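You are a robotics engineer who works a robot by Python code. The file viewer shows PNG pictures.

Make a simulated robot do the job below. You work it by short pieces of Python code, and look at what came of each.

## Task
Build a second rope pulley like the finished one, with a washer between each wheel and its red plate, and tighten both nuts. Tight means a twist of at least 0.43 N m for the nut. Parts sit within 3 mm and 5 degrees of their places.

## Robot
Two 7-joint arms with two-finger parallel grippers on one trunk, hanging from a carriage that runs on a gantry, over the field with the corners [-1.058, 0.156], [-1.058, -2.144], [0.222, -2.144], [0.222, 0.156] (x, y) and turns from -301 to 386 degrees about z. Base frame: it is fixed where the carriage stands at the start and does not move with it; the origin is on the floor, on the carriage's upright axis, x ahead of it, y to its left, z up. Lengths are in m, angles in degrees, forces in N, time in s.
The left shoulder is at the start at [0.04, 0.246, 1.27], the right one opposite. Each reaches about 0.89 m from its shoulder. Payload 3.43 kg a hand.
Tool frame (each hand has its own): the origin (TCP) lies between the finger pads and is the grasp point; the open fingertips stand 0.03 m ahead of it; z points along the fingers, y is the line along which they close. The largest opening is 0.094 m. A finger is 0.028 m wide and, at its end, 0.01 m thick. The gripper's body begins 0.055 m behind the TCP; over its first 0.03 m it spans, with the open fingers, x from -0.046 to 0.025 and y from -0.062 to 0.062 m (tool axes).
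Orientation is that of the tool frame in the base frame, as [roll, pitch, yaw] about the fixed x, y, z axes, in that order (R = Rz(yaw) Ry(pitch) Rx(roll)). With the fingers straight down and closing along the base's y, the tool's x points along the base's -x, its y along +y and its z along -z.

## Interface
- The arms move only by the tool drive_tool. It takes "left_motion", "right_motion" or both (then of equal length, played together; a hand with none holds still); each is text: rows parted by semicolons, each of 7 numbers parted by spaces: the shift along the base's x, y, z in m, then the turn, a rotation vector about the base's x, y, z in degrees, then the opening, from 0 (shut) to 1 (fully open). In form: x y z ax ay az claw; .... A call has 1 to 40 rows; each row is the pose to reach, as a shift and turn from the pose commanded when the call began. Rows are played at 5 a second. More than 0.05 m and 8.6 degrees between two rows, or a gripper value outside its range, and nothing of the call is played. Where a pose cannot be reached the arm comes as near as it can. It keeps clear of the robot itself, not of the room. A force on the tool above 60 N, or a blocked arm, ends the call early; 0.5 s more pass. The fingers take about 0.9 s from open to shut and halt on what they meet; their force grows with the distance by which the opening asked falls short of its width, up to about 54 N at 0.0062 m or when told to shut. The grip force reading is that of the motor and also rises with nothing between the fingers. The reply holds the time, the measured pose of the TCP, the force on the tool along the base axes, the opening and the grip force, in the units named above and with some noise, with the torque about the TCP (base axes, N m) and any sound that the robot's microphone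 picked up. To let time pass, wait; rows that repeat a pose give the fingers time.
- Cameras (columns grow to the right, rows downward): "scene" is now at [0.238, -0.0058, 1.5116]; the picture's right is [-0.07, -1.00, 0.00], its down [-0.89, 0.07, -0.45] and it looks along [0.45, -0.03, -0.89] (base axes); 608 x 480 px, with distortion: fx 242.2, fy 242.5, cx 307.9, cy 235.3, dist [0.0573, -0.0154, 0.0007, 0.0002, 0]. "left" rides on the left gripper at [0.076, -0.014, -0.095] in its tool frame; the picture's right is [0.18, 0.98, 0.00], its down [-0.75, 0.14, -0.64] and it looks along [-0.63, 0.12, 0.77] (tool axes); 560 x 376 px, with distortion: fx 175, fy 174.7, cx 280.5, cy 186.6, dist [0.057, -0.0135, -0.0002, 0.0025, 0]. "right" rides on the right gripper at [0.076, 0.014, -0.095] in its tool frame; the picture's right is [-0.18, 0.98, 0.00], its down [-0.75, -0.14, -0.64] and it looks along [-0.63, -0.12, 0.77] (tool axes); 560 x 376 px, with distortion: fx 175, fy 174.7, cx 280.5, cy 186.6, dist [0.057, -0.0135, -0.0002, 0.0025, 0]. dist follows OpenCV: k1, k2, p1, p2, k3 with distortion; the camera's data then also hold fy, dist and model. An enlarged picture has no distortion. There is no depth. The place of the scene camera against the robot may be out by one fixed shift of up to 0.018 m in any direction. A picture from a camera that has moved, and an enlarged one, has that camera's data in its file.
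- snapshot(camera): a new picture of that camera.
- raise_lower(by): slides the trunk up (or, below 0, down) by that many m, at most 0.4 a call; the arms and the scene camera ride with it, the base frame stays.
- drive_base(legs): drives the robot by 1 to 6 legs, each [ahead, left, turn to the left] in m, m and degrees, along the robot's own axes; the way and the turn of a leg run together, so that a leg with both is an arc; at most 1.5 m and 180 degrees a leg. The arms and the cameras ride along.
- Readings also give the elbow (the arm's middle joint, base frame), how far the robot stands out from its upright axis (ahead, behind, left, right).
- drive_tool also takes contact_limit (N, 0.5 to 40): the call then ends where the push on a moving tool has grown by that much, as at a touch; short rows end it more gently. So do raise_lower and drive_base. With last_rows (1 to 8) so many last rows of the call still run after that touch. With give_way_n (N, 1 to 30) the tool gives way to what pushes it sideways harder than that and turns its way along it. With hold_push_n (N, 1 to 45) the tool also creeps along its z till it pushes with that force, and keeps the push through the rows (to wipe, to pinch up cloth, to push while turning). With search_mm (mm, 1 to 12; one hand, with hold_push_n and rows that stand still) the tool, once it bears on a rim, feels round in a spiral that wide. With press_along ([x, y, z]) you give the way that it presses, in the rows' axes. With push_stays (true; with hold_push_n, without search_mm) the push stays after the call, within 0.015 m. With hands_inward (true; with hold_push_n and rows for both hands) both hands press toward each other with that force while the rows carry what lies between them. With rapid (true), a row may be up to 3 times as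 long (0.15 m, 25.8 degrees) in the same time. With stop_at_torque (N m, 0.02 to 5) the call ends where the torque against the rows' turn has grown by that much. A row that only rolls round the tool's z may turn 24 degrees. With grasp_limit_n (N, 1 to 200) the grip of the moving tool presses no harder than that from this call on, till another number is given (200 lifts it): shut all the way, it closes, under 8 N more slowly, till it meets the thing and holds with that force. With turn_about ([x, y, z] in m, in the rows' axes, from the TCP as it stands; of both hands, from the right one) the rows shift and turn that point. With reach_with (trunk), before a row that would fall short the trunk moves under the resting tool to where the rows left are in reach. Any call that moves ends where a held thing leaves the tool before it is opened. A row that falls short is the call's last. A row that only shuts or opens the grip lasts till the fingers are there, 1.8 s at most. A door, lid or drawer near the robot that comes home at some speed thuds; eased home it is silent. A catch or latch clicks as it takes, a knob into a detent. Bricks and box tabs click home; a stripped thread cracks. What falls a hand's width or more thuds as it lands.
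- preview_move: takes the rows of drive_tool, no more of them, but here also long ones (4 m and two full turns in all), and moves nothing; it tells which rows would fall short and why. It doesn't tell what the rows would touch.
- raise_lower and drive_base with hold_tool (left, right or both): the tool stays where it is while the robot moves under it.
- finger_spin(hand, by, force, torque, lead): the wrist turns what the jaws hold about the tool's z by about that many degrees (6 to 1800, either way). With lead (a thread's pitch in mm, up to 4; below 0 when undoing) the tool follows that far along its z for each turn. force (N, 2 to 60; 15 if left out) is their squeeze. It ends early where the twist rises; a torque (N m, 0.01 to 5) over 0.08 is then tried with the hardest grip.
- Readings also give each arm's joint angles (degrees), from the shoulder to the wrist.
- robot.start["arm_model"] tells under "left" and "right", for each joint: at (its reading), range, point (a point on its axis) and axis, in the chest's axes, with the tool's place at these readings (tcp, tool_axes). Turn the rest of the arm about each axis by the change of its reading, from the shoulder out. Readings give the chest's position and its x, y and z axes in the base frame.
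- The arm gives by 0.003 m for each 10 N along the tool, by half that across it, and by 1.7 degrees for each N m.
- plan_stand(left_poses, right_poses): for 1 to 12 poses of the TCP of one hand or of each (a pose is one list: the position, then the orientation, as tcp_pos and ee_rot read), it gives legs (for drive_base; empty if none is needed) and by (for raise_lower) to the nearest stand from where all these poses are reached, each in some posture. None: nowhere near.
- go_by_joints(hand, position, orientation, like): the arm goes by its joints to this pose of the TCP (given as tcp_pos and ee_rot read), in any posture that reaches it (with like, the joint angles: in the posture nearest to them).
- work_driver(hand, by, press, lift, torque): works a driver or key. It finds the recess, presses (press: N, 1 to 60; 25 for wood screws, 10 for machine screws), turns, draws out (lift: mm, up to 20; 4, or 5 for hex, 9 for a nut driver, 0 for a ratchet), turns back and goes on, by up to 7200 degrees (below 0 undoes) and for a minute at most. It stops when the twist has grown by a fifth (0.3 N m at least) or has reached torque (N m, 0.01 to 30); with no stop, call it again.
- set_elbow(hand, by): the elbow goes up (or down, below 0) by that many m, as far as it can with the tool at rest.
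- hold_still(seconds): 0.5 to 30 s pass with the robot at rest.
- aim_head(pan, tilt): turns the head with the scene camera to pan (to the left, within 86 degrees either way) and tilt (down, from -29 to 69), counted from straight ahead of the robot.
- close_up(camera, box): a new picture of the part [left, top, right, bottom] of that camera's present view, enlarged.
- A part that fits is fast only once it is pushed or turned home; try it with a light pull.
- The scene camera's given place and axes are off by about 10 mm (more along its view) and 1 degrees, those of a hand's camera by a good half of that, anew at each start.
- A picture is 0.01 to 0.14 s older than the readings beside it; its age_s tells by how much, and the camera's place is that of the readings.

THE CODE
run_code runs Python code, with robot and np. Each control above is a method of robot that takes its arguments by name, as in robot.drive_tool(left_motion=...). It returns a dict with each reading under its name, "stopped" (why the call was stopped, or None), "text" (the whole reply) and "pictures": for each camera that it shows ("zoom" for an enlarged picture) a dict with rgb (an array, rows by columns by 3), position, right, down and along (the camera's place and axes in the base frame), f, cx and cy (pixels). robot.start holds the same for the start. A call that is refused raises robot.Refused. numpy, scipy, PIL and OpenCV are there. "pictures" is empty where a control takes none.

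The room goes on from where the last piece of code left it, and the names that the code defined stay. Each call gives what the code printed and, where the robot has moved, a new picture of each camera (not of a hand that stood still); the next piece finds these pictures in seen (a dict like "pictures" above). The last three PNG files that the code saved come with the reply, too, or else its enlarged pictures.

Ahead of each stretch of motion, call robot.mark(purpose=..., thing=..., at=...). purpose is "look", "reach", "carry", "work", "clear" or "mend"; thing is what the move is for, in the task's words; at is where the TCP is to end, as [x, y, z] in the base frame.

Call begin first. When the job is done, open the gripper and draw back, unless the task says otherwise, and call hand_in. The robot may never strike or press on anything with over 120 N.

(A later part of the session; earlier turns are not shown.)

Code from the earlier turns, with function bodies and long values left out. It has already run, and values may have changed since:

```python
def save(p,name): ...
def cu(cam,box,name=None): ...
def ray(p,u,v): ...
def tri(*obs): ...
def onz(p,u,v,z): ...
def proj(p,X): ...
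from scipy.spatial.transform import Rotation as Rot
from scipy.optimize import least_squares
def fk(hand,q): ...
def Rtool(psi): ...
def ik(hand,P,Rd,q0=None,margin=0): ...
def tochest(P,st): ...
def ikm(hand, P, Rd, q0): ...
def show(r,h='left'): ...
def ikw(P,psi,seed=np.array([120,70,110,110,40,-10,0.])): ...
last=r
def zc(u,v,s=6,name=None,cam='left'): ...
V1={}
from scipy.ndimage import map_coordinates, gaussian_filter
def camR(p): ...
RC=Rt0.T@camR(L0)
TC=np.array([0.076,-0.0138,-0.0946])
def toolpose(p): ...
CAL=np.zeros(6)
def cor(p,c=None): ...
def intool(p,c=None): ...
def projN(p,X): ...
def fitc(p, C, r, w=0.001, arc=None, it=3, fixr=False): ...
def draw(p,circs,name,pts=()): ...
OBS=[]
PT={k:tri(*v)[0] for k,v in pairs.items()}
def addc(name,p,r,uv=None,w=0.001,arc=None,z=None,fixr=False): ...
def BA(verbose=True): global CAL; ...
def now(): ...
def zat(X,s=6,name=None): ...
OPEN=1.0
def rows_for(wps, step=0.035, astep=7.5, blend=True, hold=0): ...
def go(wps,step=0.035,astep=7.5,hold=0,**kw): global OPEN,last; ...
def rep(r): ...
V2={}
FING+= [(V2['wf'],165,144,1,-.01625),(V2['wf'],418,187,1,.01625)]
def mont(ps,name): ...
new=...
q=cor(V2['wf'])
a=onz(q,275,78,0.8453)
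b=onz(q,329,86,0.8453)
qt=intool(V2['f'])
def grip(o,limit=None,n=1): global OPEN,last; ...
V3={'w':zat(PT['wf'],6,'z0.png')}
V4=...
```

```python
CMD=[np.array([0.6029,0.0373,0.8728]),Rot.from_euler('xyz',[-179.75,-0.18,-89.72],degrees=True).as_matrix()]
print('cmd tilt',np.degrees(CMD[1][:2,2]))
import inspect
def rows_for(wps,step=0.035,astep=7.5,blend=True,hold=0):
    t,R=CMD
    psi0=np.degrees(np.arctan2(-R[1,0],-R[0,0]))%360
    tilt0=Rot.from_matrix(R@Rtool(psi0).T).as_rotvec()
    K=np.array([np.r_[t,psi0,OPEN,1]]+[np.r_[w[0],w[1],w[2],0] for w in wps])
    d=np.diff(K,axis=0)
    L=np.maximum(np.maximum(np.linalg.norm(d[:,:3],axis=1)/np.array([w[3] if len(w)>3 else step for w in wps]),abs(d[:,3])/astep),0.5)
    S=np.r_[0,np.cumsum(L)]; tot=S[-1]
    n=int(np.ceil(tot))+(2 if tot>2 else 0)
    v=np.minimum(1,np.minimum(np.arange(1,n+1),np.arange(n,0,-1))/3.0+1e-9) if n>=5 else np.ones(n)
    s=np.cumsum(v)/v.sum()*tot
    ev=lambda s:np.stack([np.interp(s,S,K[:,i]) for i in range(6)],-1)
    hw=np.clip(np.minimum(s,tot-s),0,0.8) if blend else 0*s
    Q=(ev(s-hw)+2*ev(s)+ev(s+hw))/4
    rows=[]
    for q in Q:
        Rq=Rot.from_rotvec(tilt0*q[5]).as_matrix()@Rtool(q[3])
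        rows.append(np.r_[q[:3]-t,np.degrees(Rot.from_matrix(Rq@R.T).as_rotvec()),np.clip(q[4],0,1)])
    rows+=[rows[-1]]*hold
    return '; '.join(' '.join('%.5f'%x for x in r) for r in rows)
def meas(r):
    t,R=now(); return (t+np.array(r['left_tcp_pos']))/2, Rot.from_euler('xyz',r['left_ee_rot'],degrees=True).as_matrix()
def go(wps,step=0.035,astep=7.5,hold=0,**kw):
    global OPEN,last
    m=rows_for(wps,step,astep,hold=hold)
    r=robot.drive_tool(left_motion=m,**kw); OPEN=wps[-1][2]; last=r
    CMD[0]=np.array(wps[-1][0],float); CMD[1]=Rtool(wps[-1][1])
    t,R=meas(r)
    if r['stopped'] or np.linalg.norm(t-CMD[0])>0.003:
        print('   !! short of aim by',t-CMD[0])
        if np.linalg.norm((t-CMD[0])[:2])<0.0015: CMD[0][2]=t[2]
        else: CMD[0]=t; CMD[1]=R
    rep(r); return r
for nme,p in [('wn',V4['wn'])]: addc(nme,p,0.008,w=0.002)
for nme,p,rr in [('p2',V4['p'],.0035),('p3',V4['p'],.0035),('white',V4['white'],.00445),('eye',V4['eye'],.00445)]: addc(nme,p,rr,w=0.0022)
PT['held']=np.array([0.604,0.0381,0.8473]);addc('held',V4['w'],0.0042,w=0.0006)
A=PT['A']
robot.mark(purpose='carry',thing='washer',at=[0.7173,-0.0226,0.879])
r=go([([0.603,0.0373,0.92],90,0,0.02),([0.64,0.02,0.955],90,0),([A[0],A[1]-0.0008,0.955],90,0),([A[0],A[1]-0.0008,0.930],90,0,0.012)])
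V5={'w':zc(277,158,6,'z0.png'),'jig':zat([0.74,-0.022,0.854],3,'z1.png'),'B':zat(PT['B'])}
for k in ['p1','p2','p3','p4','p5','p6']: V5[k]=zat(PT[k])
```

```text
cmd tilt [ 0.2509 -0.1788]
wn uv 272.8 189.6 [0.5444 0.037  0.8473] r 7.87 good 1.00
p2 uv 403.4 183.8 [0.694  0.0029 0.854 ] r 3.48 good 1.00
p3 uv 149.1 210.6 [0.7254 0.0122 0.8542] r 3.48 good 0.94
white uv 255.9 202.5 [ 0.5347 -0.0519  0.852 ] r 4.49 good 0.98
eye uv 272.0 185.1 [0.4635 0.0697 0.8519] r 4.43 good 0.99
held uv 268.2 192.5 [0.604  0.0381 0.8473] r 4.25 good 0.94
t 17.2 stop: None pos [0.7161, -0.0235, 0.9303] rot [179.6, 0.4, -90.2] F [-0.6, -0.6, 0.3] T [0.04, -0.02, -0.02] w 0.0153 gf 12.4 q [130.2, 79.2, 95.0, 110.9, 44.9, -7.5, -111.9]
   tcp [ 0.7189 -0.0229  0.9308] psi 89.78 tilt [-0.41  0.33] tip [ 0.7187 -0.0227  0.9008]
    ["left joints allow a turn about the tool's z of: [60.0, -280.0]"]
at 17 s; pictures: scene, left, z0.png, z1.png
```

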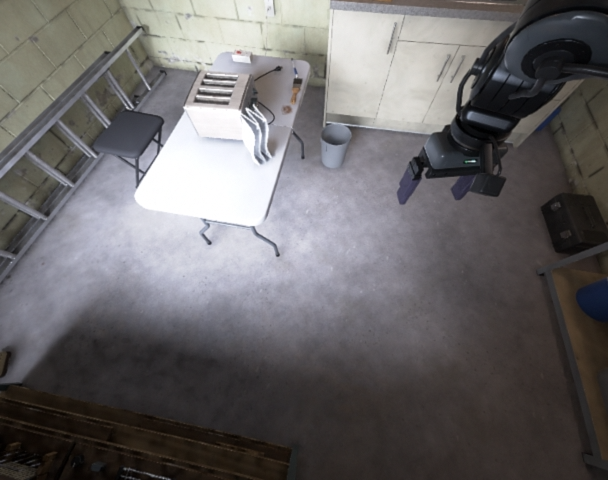

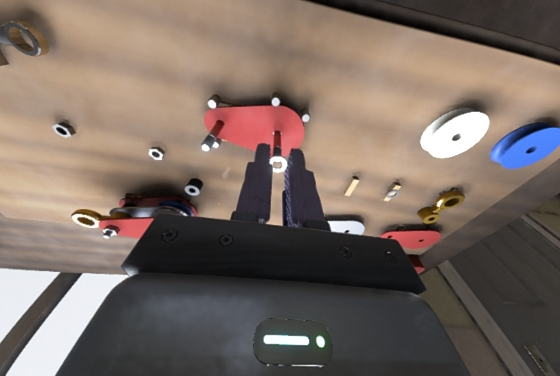

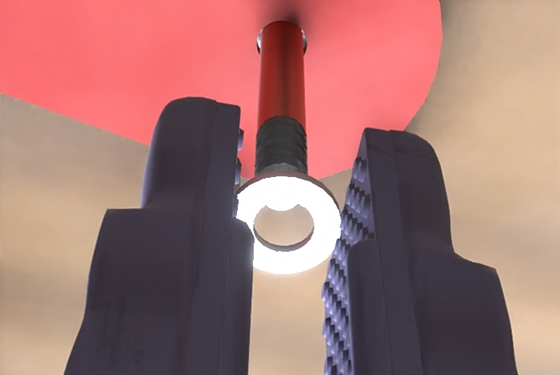

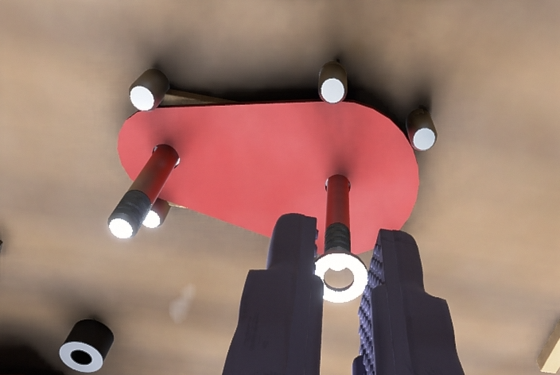

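```python
VC={}
key=lambda p:tuple(np.r_[p['position'],p['along']])
def tpose(p):
    t,R=toolpose(p); d=VC.get(key(p),np.zeros(6))
    return t+d[:3],Rot.from_rotvec(d[3:]).as_matrix()@R
def cor(p,c=None):
    c=CAL if c is None else c
    t,R=tpose(p); Rc=R@Rot.from_rotvec(c[3:]).as_matrix()@RC
    q=dict(p); q['position']=t+R@(TC+c[:3]); q['right'],q['down'],q['along']=Rc.T
    return q
def BA(verbose=True):
    global CAL
    names=sorted({o[0] for o in OBS}); ix={n:i for i,n in enumerate(names)}
    views=list(dict.fromkeys(key(o[1]) for o in OBS)); vx={v:i for i,v in enumerate(views)}
    tp=[toolpose(o[1]) for o in OBS]; t=np.array([a for a,b in tp]); R=np.array([b for a,b in tp])
    pi=np.array([ix[o[0]] for o in OBS]); vi=np.array([vx[key(o[1])] for o in OBS])
    xy=np.array([[(o[2]-o[1]['cx'])/o[1]['f'],(o[3]-o[1]['cy'])/o[1]['f']] for o in OBS]); wt=np.array([o[1]['f']/o[4] for o in OBS])
    wt=wt/np.sqrt(1+0.5*(xy**2).sum(1))
    P0=np.array([PT[n] for n in names]); n=len(names)
    same=[('p1',k) for k in ('p2','p3','p4','p5','p6')]+[('A','B'),('wf','wn'),('wf','held'),('white','blue'),('redA','redB'),('greyA','greyB'),('n1','n2')]
    same=[(ix[a],ix[b]) for a,b in same if a in ix and b in ix]
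    def f(x):
        c=x[:6];P=x[8:8+3*n].reshape(-1,3); dv=x[8+3*n:].reshape(-1,6)
        Rc=Rot.from_rotvec(c[3:]).as_matrix()@RC
        Rv=Rot.from_rotvec(dv[:,3:]).as_matrix()[vi]@R
        d=(np.einsum('nji,nj->ni',Rv,P[pi]-t-dv[vi,:3])-TC-c[:3])@Rc
        res=[((d[:,:2]/d[:,2:]-xy)*wt[:,None]).ravel()]
        for p,u,v,sx,y in FING:
            dd=(np.array([sx*x[6],y+np.sign(y)*x[7],0.03])-TC-c[:3])@Rc
            res.append((dd[:2]/dd[2]*p['f']+[p['cx']-u,p['cy']-v])/2.5)
        res+= [c[:3]/0.006,c[3:]/0.012,[x[7]/0.001],(P-P0).ravel()/0.02,(dv[:,:3]/0.0006).ravel(),(dv[:,3:]/0.0015).ravel(),[(P[a,2]-P[b,2])/0.0001 for a,b in same],[(np.linalg.norm(P[ix['A']]-P[ix['B']])-0.06)/0.0001]]
        return np.concatenate(res)
    s=least_squares(f,np.r_[CAL,0.0135,0.0007,P0.ravel(),np.ravel([VC.get(v,np.zeros(6)) for v in views])],x_scale=0.001,loss='soft_l1',f_scale=2.5,max_nfev=40)
    CAL=s.x[:6].copy()
    for nme,P in zip(names,s.x[8:8+3*n].reshape(-1,3)): PT[nme]=P
    for v,d in zip(views,s.x[8+3*n:].reshape(-1,6)): VC[v]=d
    e=np.linalg.norm(s.fun[:2*len(OBS)].reshape(-1,2),axis=1)
    sd=np.sqrt(np.diag(np.linalg.inv(s.jac.T@s.jac)))
    print('CAL mm',CAL[:3]*1000,'deg',np.degrees(CAL[3:]),'sd',sd[:3]*1000,'fw',s.x[6:8],'rms',np.sqrt((e**2).mean()).round(2),'bad',[(OBS[i][0],int(i),round(float(e[i]),1)) for i in np.where(e>2.5)[0]])
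    print('last view corr',VC[views[-1]][:3]*1000,np.degrees(VC[views[-1]][3:]))
    if verbose:
        for nme in (names if verbose is True else verbose): print(' ',nme,PT[nme])
for k in ['p1','p5','p6']: addc(k,V5[k],0.0035,w=0.0022)
addc('B',V5['B'],0.003,w=0.0022)
for k,rr in [('wn',.008),('white',.00445),('blue',.00445),('eye',.00445)]:
    V5[k]=zat(PT[k]); addc(k,V5[k],rr,w=0.0025)
BA()
for v,d in VC.items(): print(d[:3]*1000,np.degrees(d[3:]))
t,R=tpose(V4['w']); H=R.T@(PT['held']-t); print('held in tool',H)
t,R=tpose(V5['w']); Hw=t+R@H; print('tcp',t,'hole',Hw,'A',PT['A'])
c=fitc(cor(V5['w']),Hw,0.008,0.0005,arc=np.r_[20:270:4]);print(c)
draw(cor(V5['w']),[(Hw,0.008),(Hw,.0042),(PT['A'],.003),(PT['A']-[0,0,0.05],.0045)],'z0.png')
```

```text
p1 uv 267.5 183.4 [ 0.6956 -0.0466  0.8555] r 3.45 good 1.00
p5 uv 268.8 183.9 [ 0.7269 -0.0555  0.8554] r 3.47 good 1.00
p6 uv 267.0 186.6 [ 0.784  -0.0423  0.8544] r 3.52 good 0.98
B uv 265.2 187.4 [ 0.7789 -0.0215  0.8974] r 3.06 good 1.00
wn uv 274.9 185.7 [0.5456 0.0363 0.8473] r 7.90 good 0.99
white uv 269.1 188.4 [ 0.5359 -0.0529  0.852 ] r 4.44 good 0.89
blue uv 380.2 189.2 [ 0.4467 -0.0533  0.8515] r 4.44 good 0.92
eye uv 274.8 184.4 [0.464  0.0695 0.8519] r 4.42 good 0.92
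CAL mm [ 3.093   0.447  -2.9231] deg [-0.3797 -0.61   -0.2536] sd [0.8157 0.3771 0.9348] fw [0.0135 0.0008] rms 0.35 bad []
last view corr [-1.1248 -0.2721 -0.1594] [-0.0216  0.0074  0.0106]
  A [ 0.7181 -0.0216  0.8961]
  Ab [ 0.7181 -0.0214  0.8463]
  B [ 0.7781 -0.0214  0.8961]
  Bb [ 0.7784 -0.0216  0.8461]
  blue [ 0.4438 -0.0525  0.8512]
  eye [0.4619 0.0706 0.8522]
  held [0.6035 0.0384 0.8467]
  p1 [ 0.6939 -0.046   0.8533]
  p2 [0.6939 0.0024 0.8533]
  p3 [0.7255 0.0117 0.8533]
  p4 [ 0.7828 -0.0008  0.8533]
  p5 [ 0.7256 -0.055   0.8533]
  p6 [ 0.7829 -0.0422  0.8533]
  redA [0.4274 0.1329 0.8471]
  redB [0.4874 0.1331 0.8471]
  wf [0.603  0.0379 0.8467]
  white [ 0.5334 -0.0522  0.8512]
  wn [0.5432 0.0376 0.8467]
[ 0.083   0.1029 -0.05  ] [ 0.0221 -0.0141  0.0164]
[ 0.8967  0.0916 -0.5896] [ 0.0011 -0.0739  0.0069]
[0.5049 0.6362 0.2098] [-0.0209 -0.0232  0.0044]
[-0.4592 -0.5608  0.6066] [ 0.0343  0.0667 -0.0087]
[-1.1248 -0.2721 -0.1594] [-0.0216  0.0074  0.0106]
held in tool [-0.0018  0.      0.0266]
tcp [ 0.7178 -0.0232  0.9307] hole [ 0.7176 -0.0212  0.9041] A [ 0.7181 -0.0216  0.8961]
(array([ 0.7175, -0.0211,  0.9041]), np.float64(0.008151930301702257), 0.746031746031746)
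at 17 s; pictures: z0.png
```

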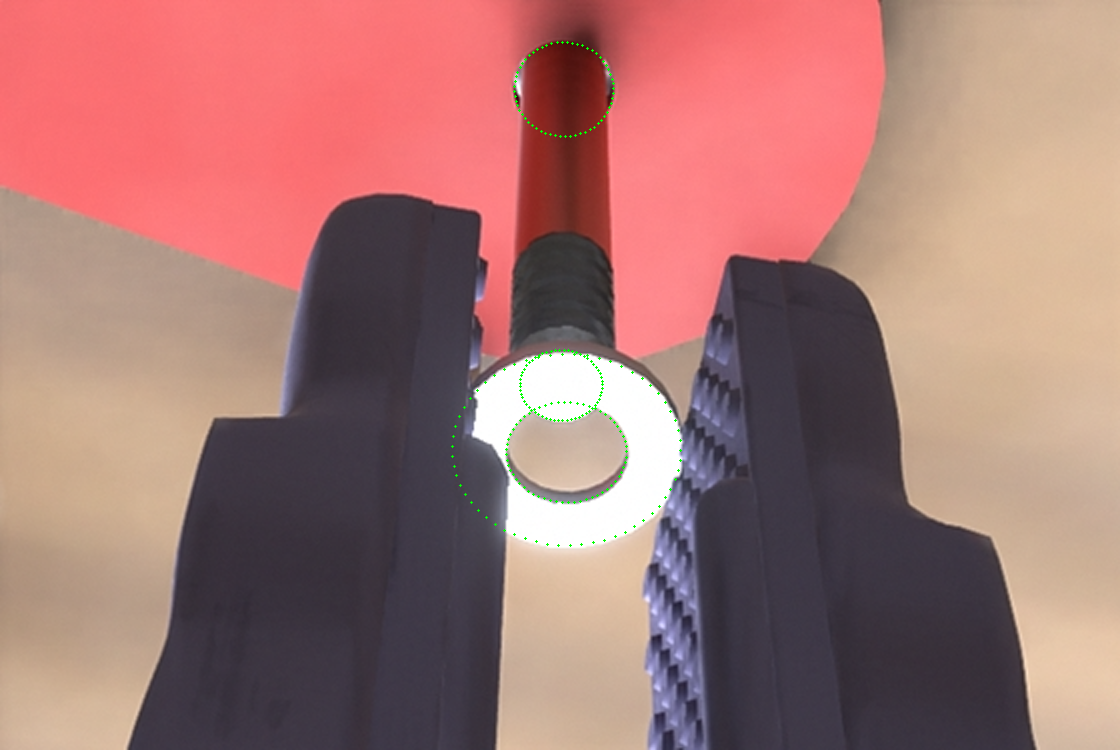

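```python
RAD=dict(A=.003,B=.003,wn=.008,white=.00445,blue=.00445,eye=.00445,redA=.00445,redB=.00445,greyA=.00445,greyB=.00445,sp=.00445,**{'p%d'%i:.0035 for i in range(1,7)})
def locate(names,keep=False,quiet=True):
    p0=robot.snapshot(camera='left')['pictures']['left']; k0=key(p0); Z={}
    for n in names:
        u,v=proj(cor(p0),PT[n])
        if 8<u<552 and 8<v<240: Z[n]=zc(u,v,6)
    for w in (0.0022,0.0006):
        good=[]
        for n,p in Z.items():
            try: C,rr,g=fitc(cor(p),PT[n],RAD[n],w)
            except Exception: continue
            if g>0.7 and abs(rr-RAD[n])<0.0002: good.append((n,p,projN(cor(p),C)))
        def f(d):
            VC[k0]=d
            return np.concatenate([(projN(cor(p),PT[n])-uv)/0.8 for n,p,uv in good]+[d[:3]/0.0006,d[3:]/0.0008])
        s=least_squares(f,np.zeros(6),x_scale=0.001,loss='soft_l1',f_scale=2.5); VC[k0]=s.x.copy()
    if keep: OBS.extend([(n,p,uv[0],uv[1],0.7) for n,p,uv in good])
    t,R=tpose(p0)
    print('located by',[g[0] for g in good],'res',abs(s.fun[:-6]).max().round(1) if good else None,'tcp',t,'minus cmd',(t-CMD[0])*1000)
    return t,R
c=CMD[0]+[0.0005,-0.0004,0]
r=go([(c-[0,0,0.003],90,0),(c-[0,0,0.012],90,0)],step=0.003,contact_limit=3)
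t,R=locate(['p1','p5','p6','B','wn','white']);Hw=t+R@H;print('hole-A',(Hw-PT['A'])*1000)
p=zc(277,158,6);draw(cor(p),[(Hw,0.008),(Hw,.0042),(PT['A'],.003)],'z0.png')
```

```text
t 18.9 stop: None pos [0.7176, -0.0225, 0.9191] rot [179.6, 0.4, -90.1] F [0.2, 0.7, -0.1] T [0.01, -0.02, 0.01] w 0.0153 gf 12.2 q [130.8, 80.7, 96.2, 109.3, 43.1, -7.8, -111.7]
   tcp [ 0.7183 -0.0226  0.9185] psi 89.86 tilt [-0.48  0.36] tip [ 0.718  -0.0224  0.8885]
    ["left joints allow a turn about the tool's z of: [60.0, -280.0]"]
located by ['p1', 'p5', 'p6', 'B', 'wn', 'white'] res 0.9 tcp [ 0.7184 -0.0226  0.9186] minus cmd [0.535  0.7491 0.564 ]
hole-A [ 0.0454  0.985  -4.1016]
at 19 s; pictures: scene, left, z0.png
```

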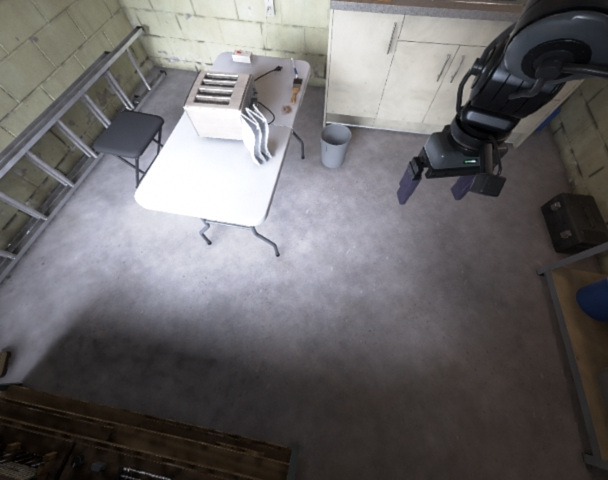

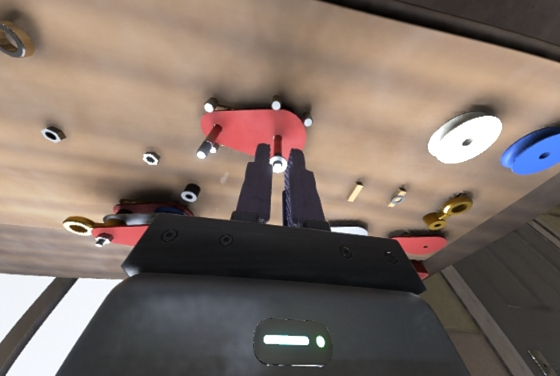

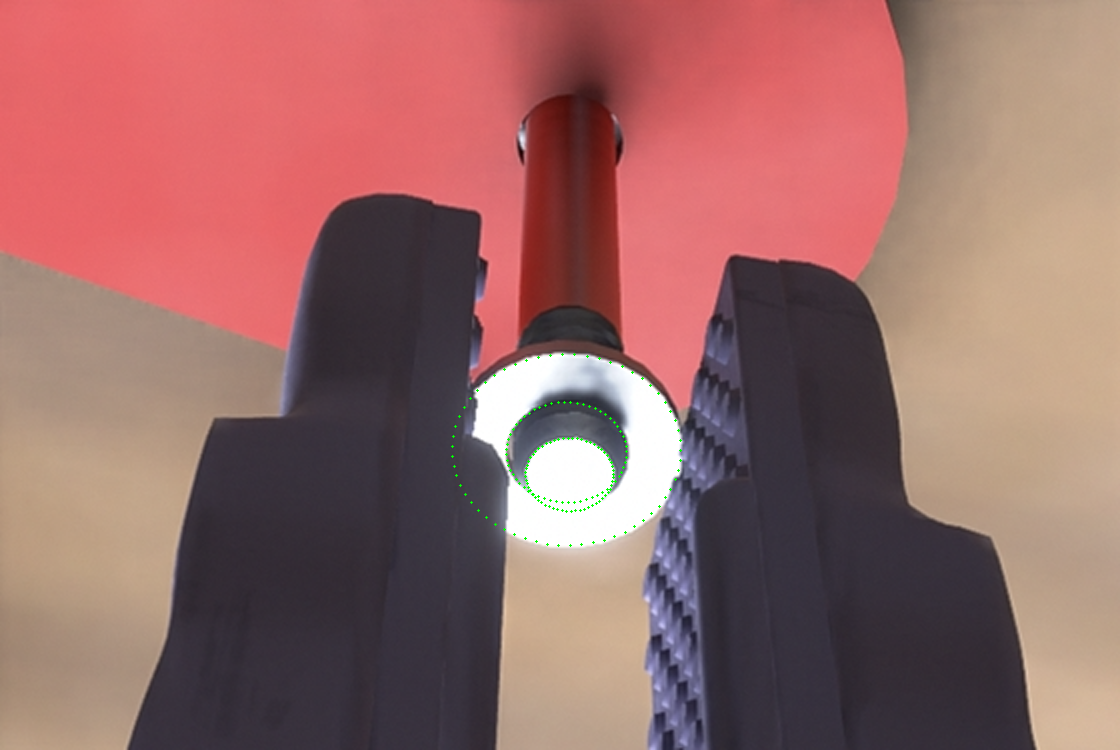

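```python
t,R=locate(['p1','p5','p6','B','wn','white','A','eye'],keep=True)
V6={'w':p}
c=CMD[0].copy()
r=go([([c[0],c[1]+0.0003,0.877],90,0)],step=0.005,contact_limit=3)
t,R=locate(['p1','p5','p6','p4','B','wn','white','eye'],keep=True);Hw=t+R@H;print('hole-A',(Hw-PT['A'])*1000)
p=zc(277,158,6);V7={'w':p};draw(cor(p),[(Hw,0.008),(Hw,.0042),(PT['A'],.003)],'z0.png')
```

```text
located by ['p1', 'p5', 'p6', 'B', 'wn', 'white', 'A', 'eye'] res 0.8 tcp [ 0.7183 -0.0226  0.9186] minus cmd [0.5197 0.7753 0.5535]
   !! short of aim by [ 0.0009 -0.0006  0.0293]
t 20.5 stop: stopped in row 5 (left hand): the force on the tool changed by as much as was asked; the commanded pose now lies on the row's line, as far along as the tool got pos [0.7184, -0.0233, 0.9066] rot [179.6, 0.4, -90.2] F [0.7, -0.6, -0.2] T [0.0, -0.01, 0.0] w 0.0153 gf 12.4 q [131.5, 82.1, 97.4, 108.0, 41.2, -8.0, -111.4]
   tcp [ 0.719  -0.0241  0.906 ] psi 89.80 tilt [-0.41  0.27] tip [ 0.7188 -0.024   0.876 ]
    ["left joints allow a turn about the tool's z of: [60.0, -280.0]", "stopped in row 5 (left hand): the force on the tool changed by as much as was asked; the commanded pose now lies on the row's line, as far along as the tool got"]
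located by ['p1', 'p5', 'p6', 'p4', 'B', 'wn', 'white', 'eye'] res 3.2 tcp [ 0.7188 -0.0238  0.9067] minus cmd [ 0.9628 -0.693   0.4549]
hole-A [  0.5025  -0.1918 -15.9318]
at 20 s; pictures: scene, left, z0.png
```

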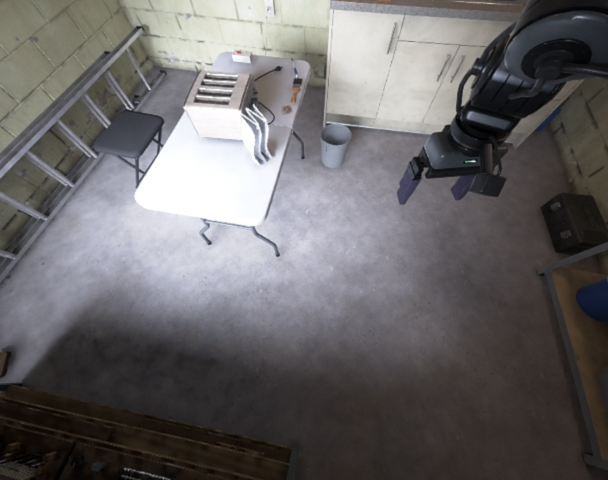

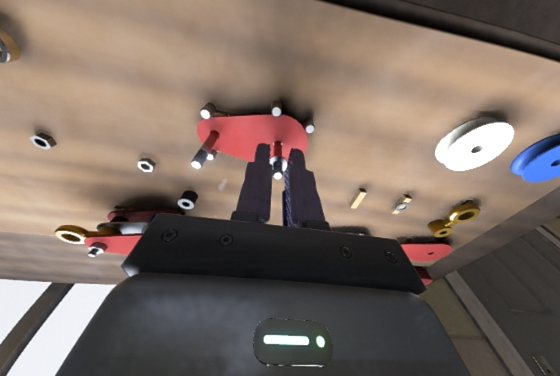

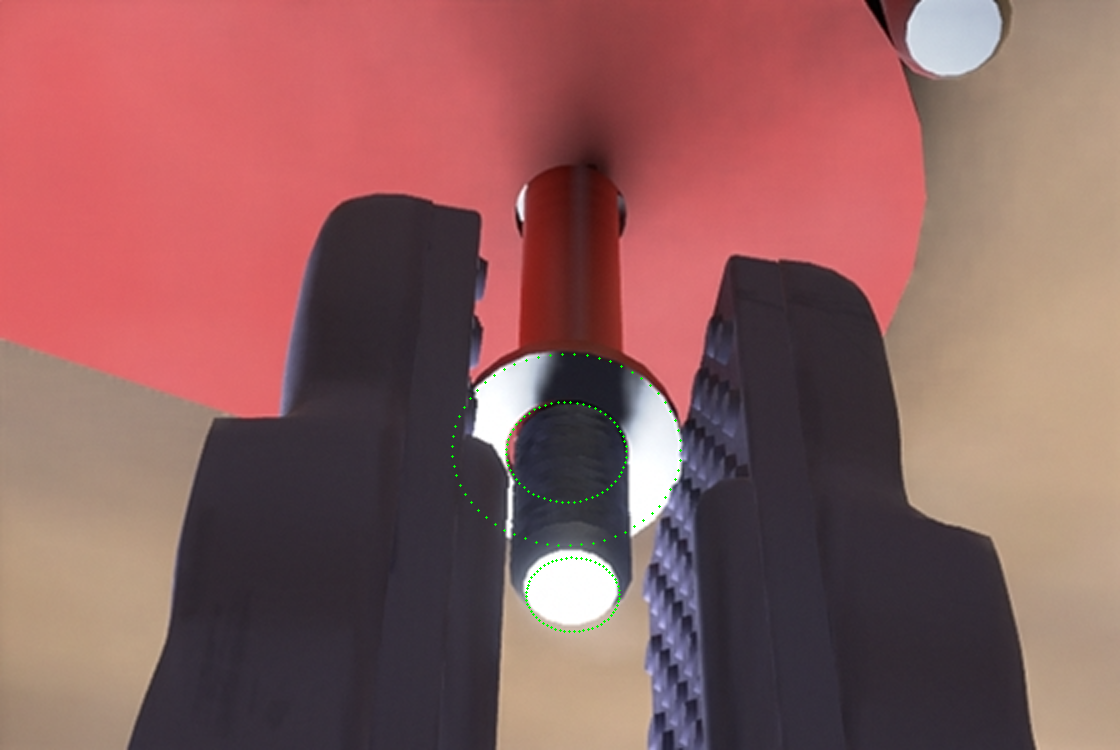

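```python
OBS[:]=[o for o in OBS if not (key(o[1])==key(V7['w']) and o[0] in('B','p4'))]
c=CMD[0].copy()+[-0.0004,0.0004,0]
r=go([(c-[0,0,0.004],90,0),([c[0],c[1],0.877],90,0)],step=0.005,contact_limit=6)
t,R=locate(['p1','p5','p6','p4','wn','white','eye'],keep=True);Hw=t+R@H;print('hole-A',(Hw-PT['A'])*1000)
p=zc(277,165,5);V7={'w':p};draw(cor(p),[(Hw,0.008),(Hw,.0042),(PT['A'],.003)],'z0.png')
```

```text
t 23.0 stop: None pos [0.7179, -0.0234, 0.8773] rot [179.6, 0.4, -90.2] F [0.9, -0.3, -0.5] T [0.02, 0.03, -0.04] w 0.0153 gf 12.2 q [133.1, 86.0, 99.8, 104.1, 37.2, -8.2, -111.1]
   tcp [ 0.7187 -0.0234  0.8771] psi 89.85 tilt [-0.36  0.36] tip [ 0.7185 -0.0232  0.8471]
    ["left joints allow a turn about the tool's z of: [60.0, -280.0]"]
located by ['p1', 'p5', 'p6', 'wn', 'white'] res 0.6 tcp [ 0.7185 -0.0234  0.8777] minus cmd [ 1.1009 -0.7727  0.7343]
hole-A [  0.2514   0.1694 -44.9311]
at 23 s; pictures: scene, left, z0.png
```

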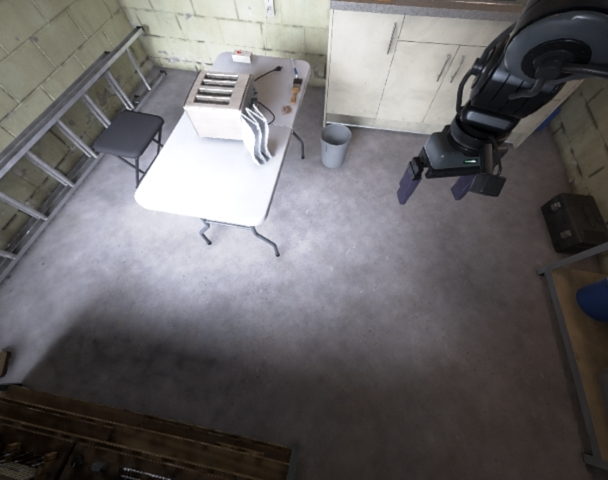

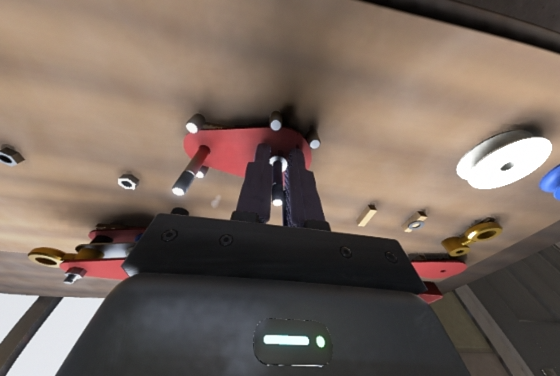

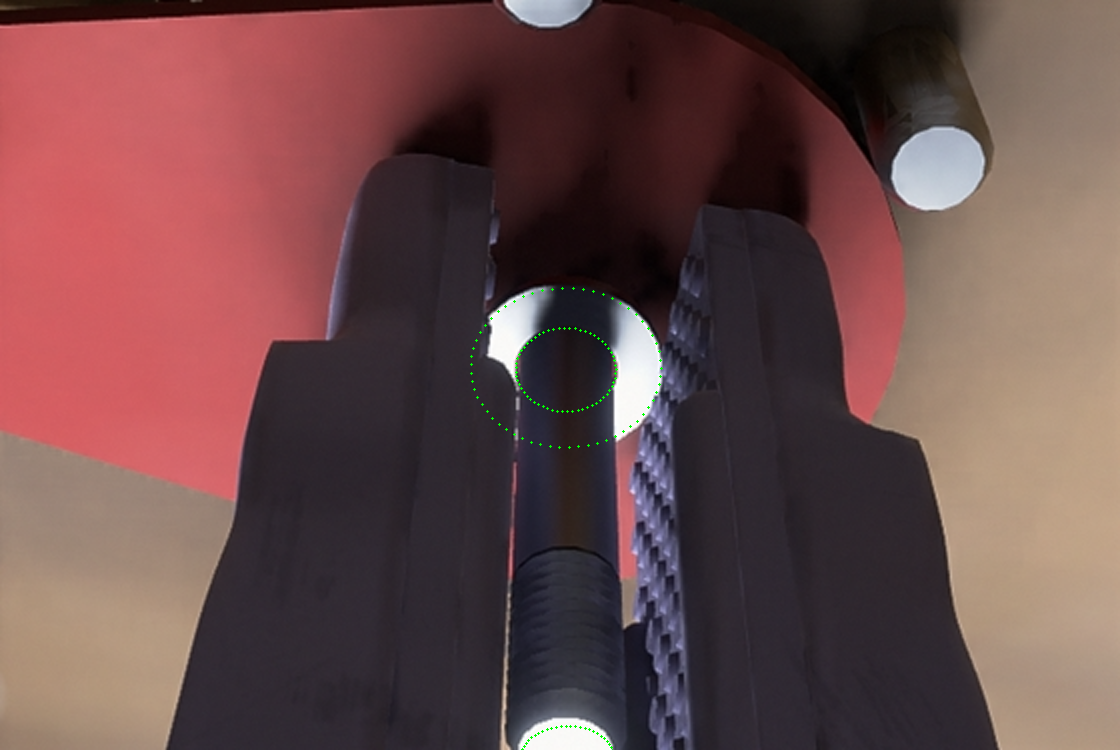

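```python
V7['n1']=zc(128,183);V7['n2']=zc(10,157);V7['fin']=zc(60,265,5)
c=CMD[0].copy()
robot.mark(purpose='clear',thing='washer',at=[c[0],c[1],0.95])
r=grip(0.3)
b=PT['blue']
wp=[([c[0],c[1],0.945],90,0.3,0.018),([0.68,-0.026,0.95],92,0.4),([0.58,-0.04,0.925],98,0.6),([b[0],b[1],0.915],105,0.7),([b[0],b[1],0.892],105,0.7,0.012)]
print(robot.preview_move(left_motion=rows_for(wp))['text'])
p=zc(277,150,5,'z0.png')
```

```text
t 23.5 stop: None pos [0.7175, -0.0226, 0.8772] rot [179.6, 0.4, -90.2] F [-0.4, 0.1, -0.3] T [0.01, -0.02, 0.01] w 0.0283 gf 0.0 q [133.0, 86.1, 99.7, 103.9, 37.3, -8.2, -111.1]
   tcp [ 0.7187 -0.0221  0.8781] psi 89.85 tilt [-0.46  0.36] tip [ 0.7185 -0.0219  0.8481]
    ["left joints allow a turn about the tool's z of: [60.0, -280.0]"]
every row is in reach
at 24 s; pictures: scene, left, z0.png
```

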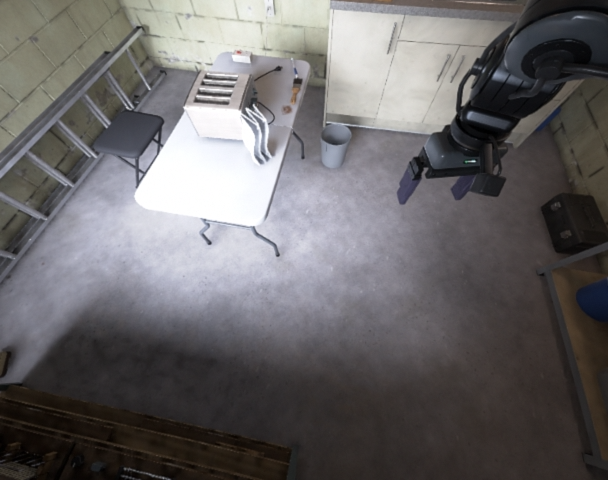

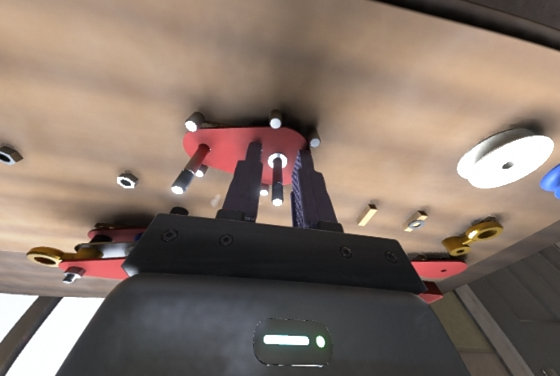

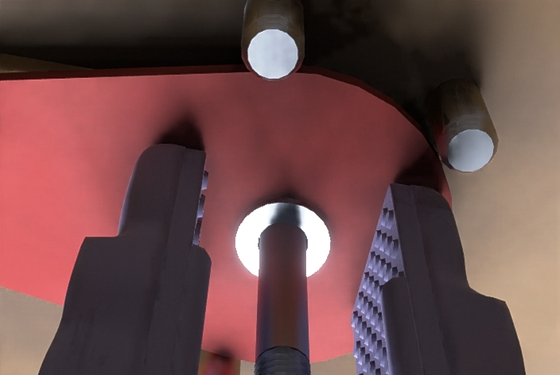

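```python
robot.mark(purpose='reach',thing='blue wheel',at=[b[0],b[1],0.869])
r=go(wp)
t,R=locate(['blue','white','eye','wn','redA','redB','p1','p2'],keep=True)
p=zat(PT['blue'],4);print(fitc(cor(p),PT['blue'],0.025,0.001));draw(cor(p),[(PT['blue'],0.025),(PT['blue'],.00445),(PT['blue']-[0,0,.014],0.025)],'z0.png')
```

```text
t 27.0 stop: None pos [0.4427, -0.0523, 0.8927] rot [179.6, 0.0, -75.0] F [-0.2, 0.0, -0.4] T [-0.01, -0.02, -0.01] w 0.0649 gf 0.1 q [129.4, 115.4, 93.8, 123.9, 63.1, -34.8, -141.6]
   tcp [ 0.4432 -0.0514  0.8928] psi 104.88 tilt [-0.41 -0.11] tip [ 0.443  -0.0514  0.8628]
    ["left joints allow a turn about the tool's z of: [30.0, -320.0]"]
numpy/_core/fromnumeric.py:3860: RuntimeWarning: Mean of empty slice.
  return _methods._mean(a, axis=axis, dtype=dtype,
numpy/_core/_methods.py:144: RuntimeWarning: invalid value encountered in scalar divide
  ret = ret.dtype.type(ret / rcount)
located by ['blue', 'wn'] res 0.5 tcp [ 0.4442 -0.0524  0.892 ] minus cmd [0.3977 0.1257 0.014 ]
(array([ 0.4438, -0.0525,  0.8512]), np.float64(0.024881620884336382), 0.9222222222222223)
at 27 s; pictures: scene, left, z0.png
```

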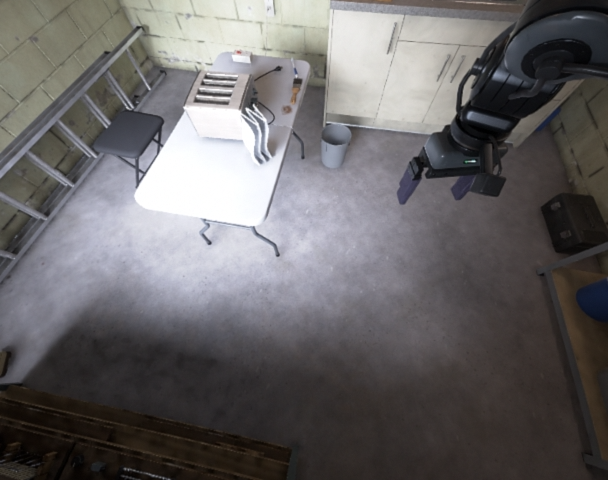

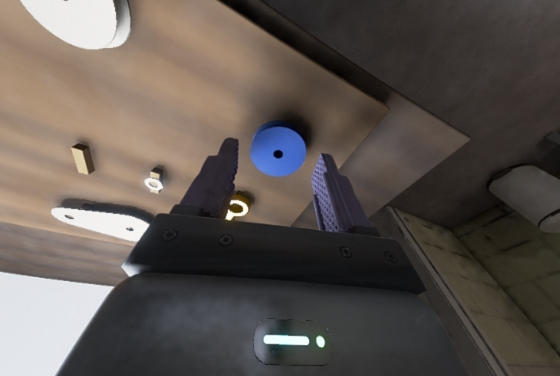

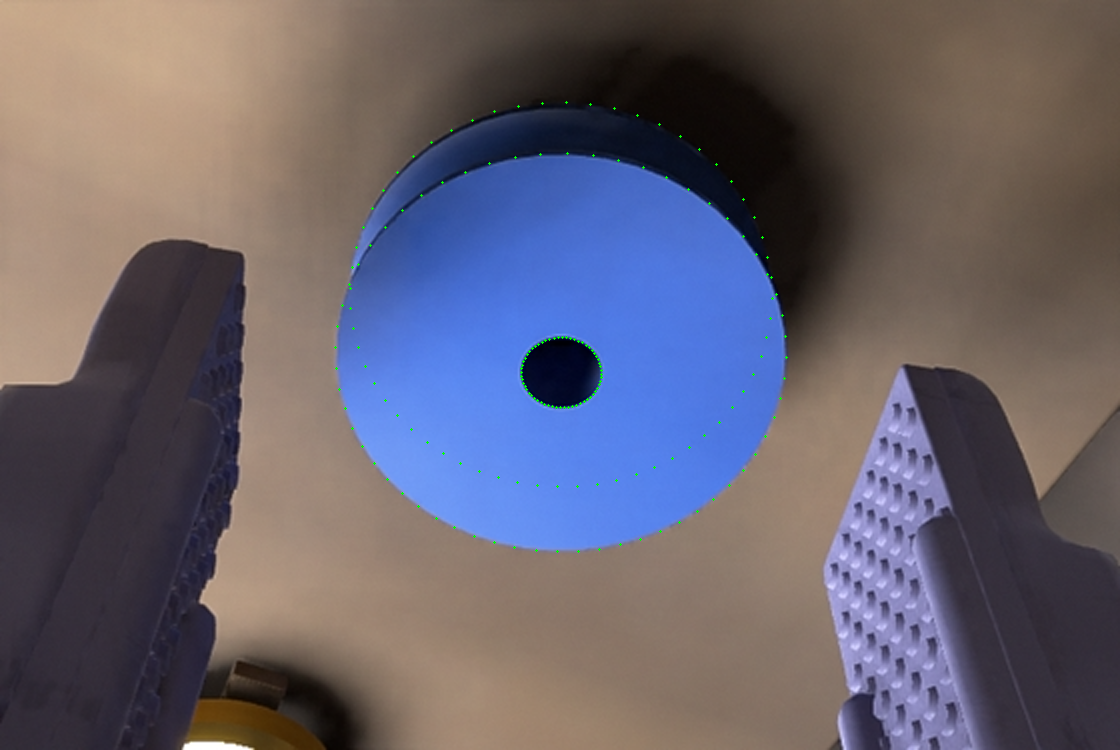

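```python
import warnings; warnings.filterwarnings('ignore')
V8={'grey':zc(100,222,4.5)}
r=go([([b[0]-0.0002,b[1],0.8685],105,0.64)],step=0.008)
r=grip(0,15)
t,R=locate(['wn','blue','white'])
def fit3(p,C,r,w=0.001,arc=None,n=np.array([0,0,1.])):
    # circle of known radius with free centre and normal, in the frame of picture p
    im=gaussian_filter(p['rgb'].astype(float),(0.8,0.8,0)); x=np.r_[C,0,0]
    th=np.radians(np.arange(0,360,3.) if arc is None else np.array(arc,float))
    for k in range(3):
        Rm=Rot.from_rotvec([x[3],x[4],0]).as_matrix()
        D=np.stack([np.cos(th),np.sin(th),0*th],-1)@Rm.T
        X=x[:3]+D[:,None]*(r+np.linspace(-w,w,41))[None,:,None]; uv=projN(p,X)
        ok=((uv>1)&(uv<np.array(im.shape[1::-1])-2)).all((1,2))
        S=np.stack([map_coordinates(im[...,c],[uv[...,1],uv[...,0]],order=1) for c in range(3)],-1)
        G=gaussian_filter(np.linalg.norm(np.gradient(S,axis=1),axis=-1),(0,1.2)); E=uv[np.arange(len(th)),G.argmax(1)][ok]
        d=p['along']+((E[:,:1]-p['cx'])*p['right']+(E[:,1:]-p['cy'])*p['down'])/p['f']
        def f(x):
            nn=Rot.from_rotvec([x[3],x[4],0]).as_matrix()[:,2]
            P=p['position']+d*(((x[:3]-p['position'])@nn)/(d@nn))[:,None]
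            return np.r_[(np.linalg.norm(P-x[:3],axis=1)-r)*1000,x[3:]*0.5]
        s=least_squares(f,x,loss='cauchy',f_scale=0.08,x_scale=[.001,.001,.001,.02,.02]); x=s.x; w=max(w*.6,.0005)
    return x[:3],np.degrees(x[3:]),float(np.mean(abs(s.fun)<0.15))
Hb=R.T@(PT['blue']-t);print('blue in tool',Hb)
p=zc(277,172,4.5);V9={'w':p};print(fit3(intool(p),Hb,0.02495),fitc(intool(p),Hb,.00445),fitc(intool(p),Hb,.025))
draw(intool(p),[(Hb,.025),(Hb,.00445)],'z0.png')
```

```text
t 28.3 stop: None pos [0.4431, -0.0514, 0.8703] rot [179.7, 0.0, -75.1] F [0.0, 0.0, -1.2] T [-0.02, 0.01, -0.01] w 0.0612 gf 0.1 q [131.6, 116.7, 94.9, 120.4, 59.0, -35.8, -137.9]
   tcp [ 0.4426 -0.0515  0.8703] psi 104.95 tilt [-0.33 -0.15] tip [ 0.4424 -0.0516  0.8403]
    ["left joints allow a turn about the tool's z of: [30.0, -320.0]"]
t 29.8 stop: None pos [0.4433, -0.0518, 0.8702] rot [179.9, 0.5, -75.1] F [0.0, 0.3, 0.6] T [-0.01, -0.01, 0.01] w 0.0481 gf 9.7 q [131.8, 116.5, 95.0, 120.6, 58.4, -36.4, -137.7]
   tcp [ 0.4444 -0.0536  0.8702] psi 104.94 tilt [-0.35  0.39] tip [ 0.4442 -0.0534  0.8402]
    ["left joints allow a turn about the tool's z of: [30.0, -320.0]"]
located by ['wn', 'blue'] res 2.4 tcp [ 0.4446 -0.0547  0.8699] minus cmd [ 1.0856 -2.2393  1.4168]
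blue in tool [-0.0022  0.0002  0.0187]
(array([-0.0015, -0.    ,  0.018 ]), array([0.5634, 0.5116]), 0.8032786885245902) (array([-0.0021,  0.0001,  0.0187]), np.float64(0.004503835942214511), 1.0) (array([-0.002 , -0.0001,  0.0187]), np.float64(0.02504823806897798), 0.6333333333333333)
at 30 s; pictures: scene, left, z0.png
```

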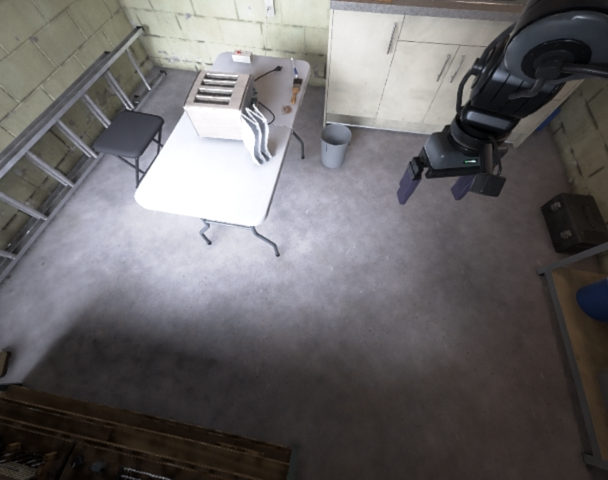

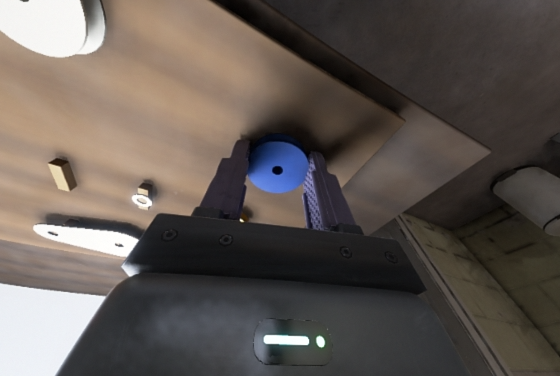

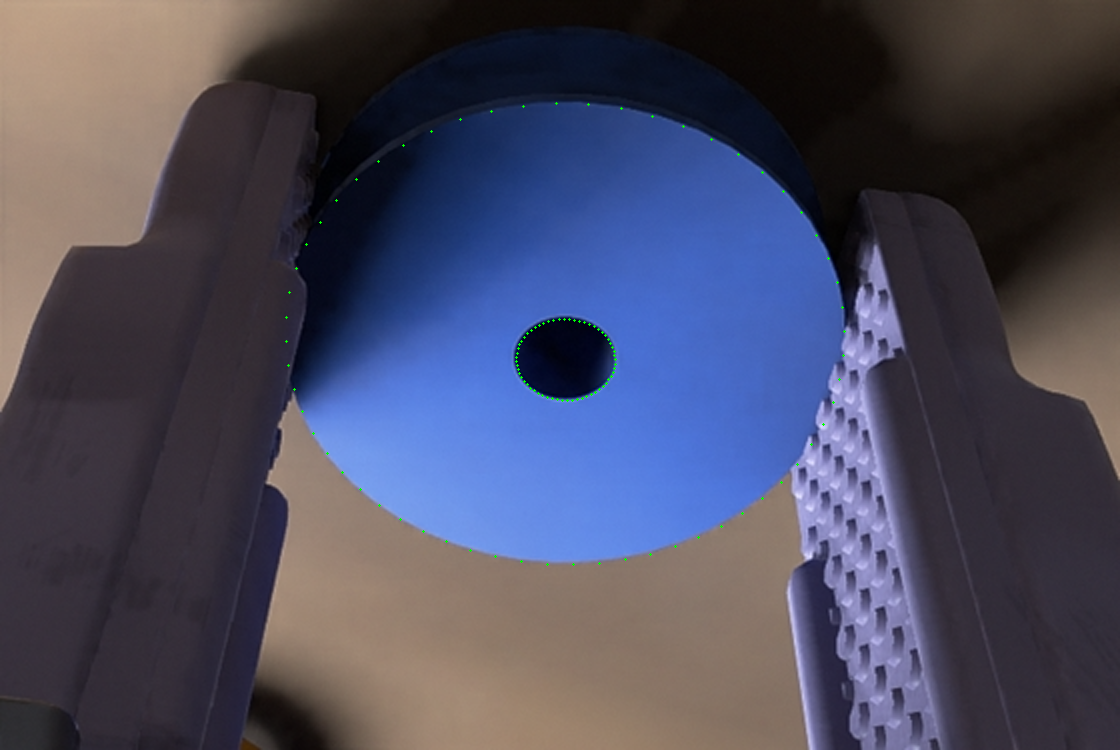

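```python
Hb=np.array([-0.0017,0,0.0183])
c=CMD[0].copy();A=PT['A']
tgt=A-Rtool(90)@Hb+[-0.0005,0,0]
robot.mark(purpose='carry',thing='blue wheel',at=[tgt[0],tgt[1],0.881])
r=go([([c[0],c[1],0.91],105,0,0.02),([0.56,-0.04,0.93],99,0),([0.66,-0.03,0.953],93,0),([tgt[0],tgt[1],0.953],90,0),([tgt[0],tgt[1],0.934],90,0,0.01)])
t,R=locate(['p1','p5','p6','B','wn','white','eye'],keep=True)
p=zc(277,160,4);h,tl,g=fit3(intool(p),Hb,0.02495);print(h,tl,g)
print('hole bottom - A',(t+R@(h+[0,0,.014])-PT['A'])*1000)
draw(cor(p),[(t+R@h,.025),(PT['A'],.003),(PT['A']-[0,0,0.0484],.008)],'z0.png')
```

```text
t 33.1 stop: None pos [0.717, -0.0234, 0.9353] rot [179.9, 0.1, -90.3] F [0.5, 0.2, -0.2] T [-0.02, 0.0, -0.02] w 0.0481 gf 10.2 q [129.8, 78.8, 94.5, 111.3, 46.1, -7.7, -112.4]
   tcp [ 0.7182 -0.0237  0.9348] psi 89.74 tilt [-0.11  0.18] tip [ 0.7181 -0.0237  0.9048]
    ["left joints allow a turn about the tool's z of: [60.0, -280.0]"]
located by ['p1', 'p5', 'p6', 'B', 'wn', 'eye'] res 0.8 tcp [ 0.7181 -0.0235  0.9348] minus cmd [ 0.5364 -0.1701  0.8287]
[-0.0015 -0.      0.018 ] [0.4296 0.6013] 0.819672131147541
hole bottom - A [ 0.0107 -0.3209  6.8123]
at 33 s; pictures: scene, left, z0.png
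```

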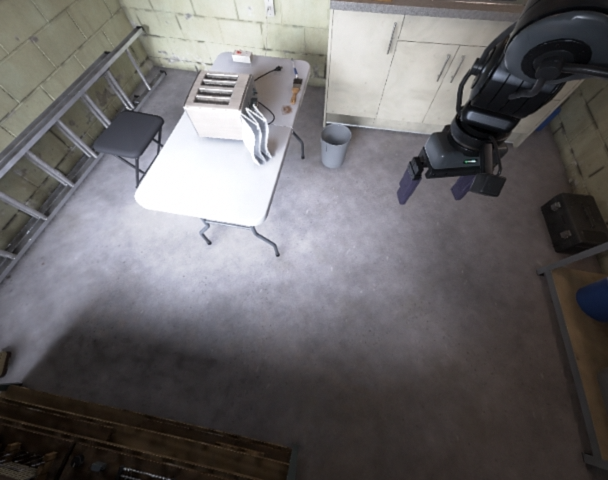

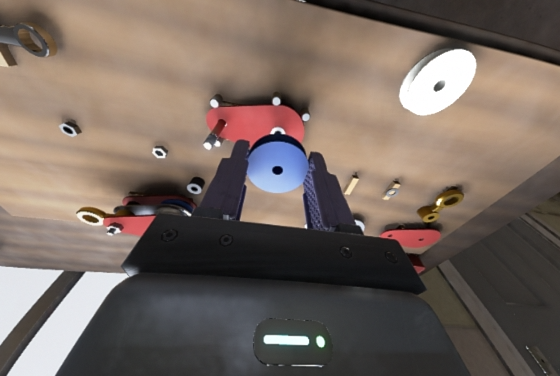

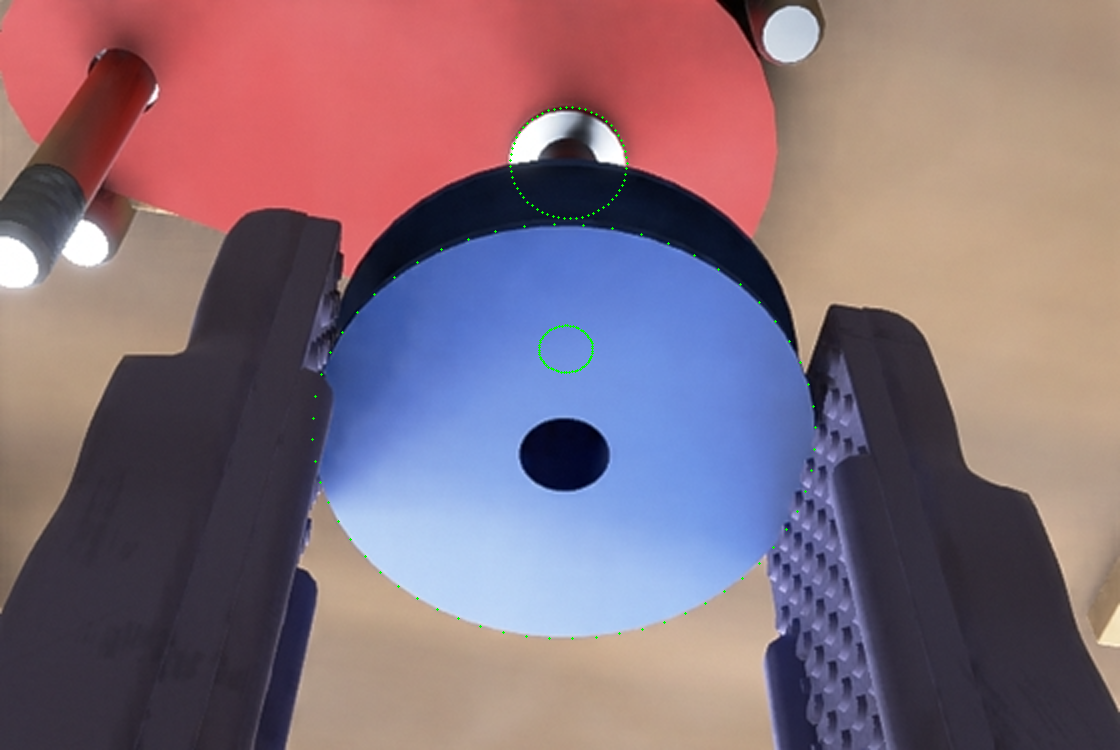

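```python
c=CMD[0].copy()+[-0.0002,0.0003,0]
r=go([(c-[0,0,0.012],90,0,0.003),([c[0],c[1],0.8790],90,0)],step=0.005,contact_limit=6)
t,R=locate(['p1','p5','p6','B','wn','white','eye'],keep=True)
p=zc(277,165,4);h,tl,g=fit3(intool(p),Hb,0.02495);print(h,tl,g,'top',t+R@h)
save(p,'z0.png')
```

```text
t 36.6 stop: None pos [0.7168, -0.0218, 0.8793] rot [179.9, 0.2, -90.3] F [-0.2, 0.2, 0.0] T [0.01, 0.0, -0.01] w 0.0481 gf 10.1 q [132.9, 85.9, 99.5, 104.4, 37.9, -8.5, -111.5]
   tcp [ 0.7163 -0.0248  0.8799] psi 89.66 tilt [-0.17  0.1 ] tip [ 0.7162 -0.0247  0.8499]
    ["left joints allow a turn about the tool's z of: [60.0, -280.0]"]
located by ['p1', 'p5', 'p6', 'B', 'wn'] res 1.0 tcp [ 0.718  -0.0232  0.8798] minus cmd [ 0.6438 -0.1924  0.8032]
[-0.0015 -0.      0.018 ] [0.4384 0.5434] 0.7540983606557377 top [ 0.718  -0.0217  0.8618]
at 37 s; pictures: scene, left, z0.png
```

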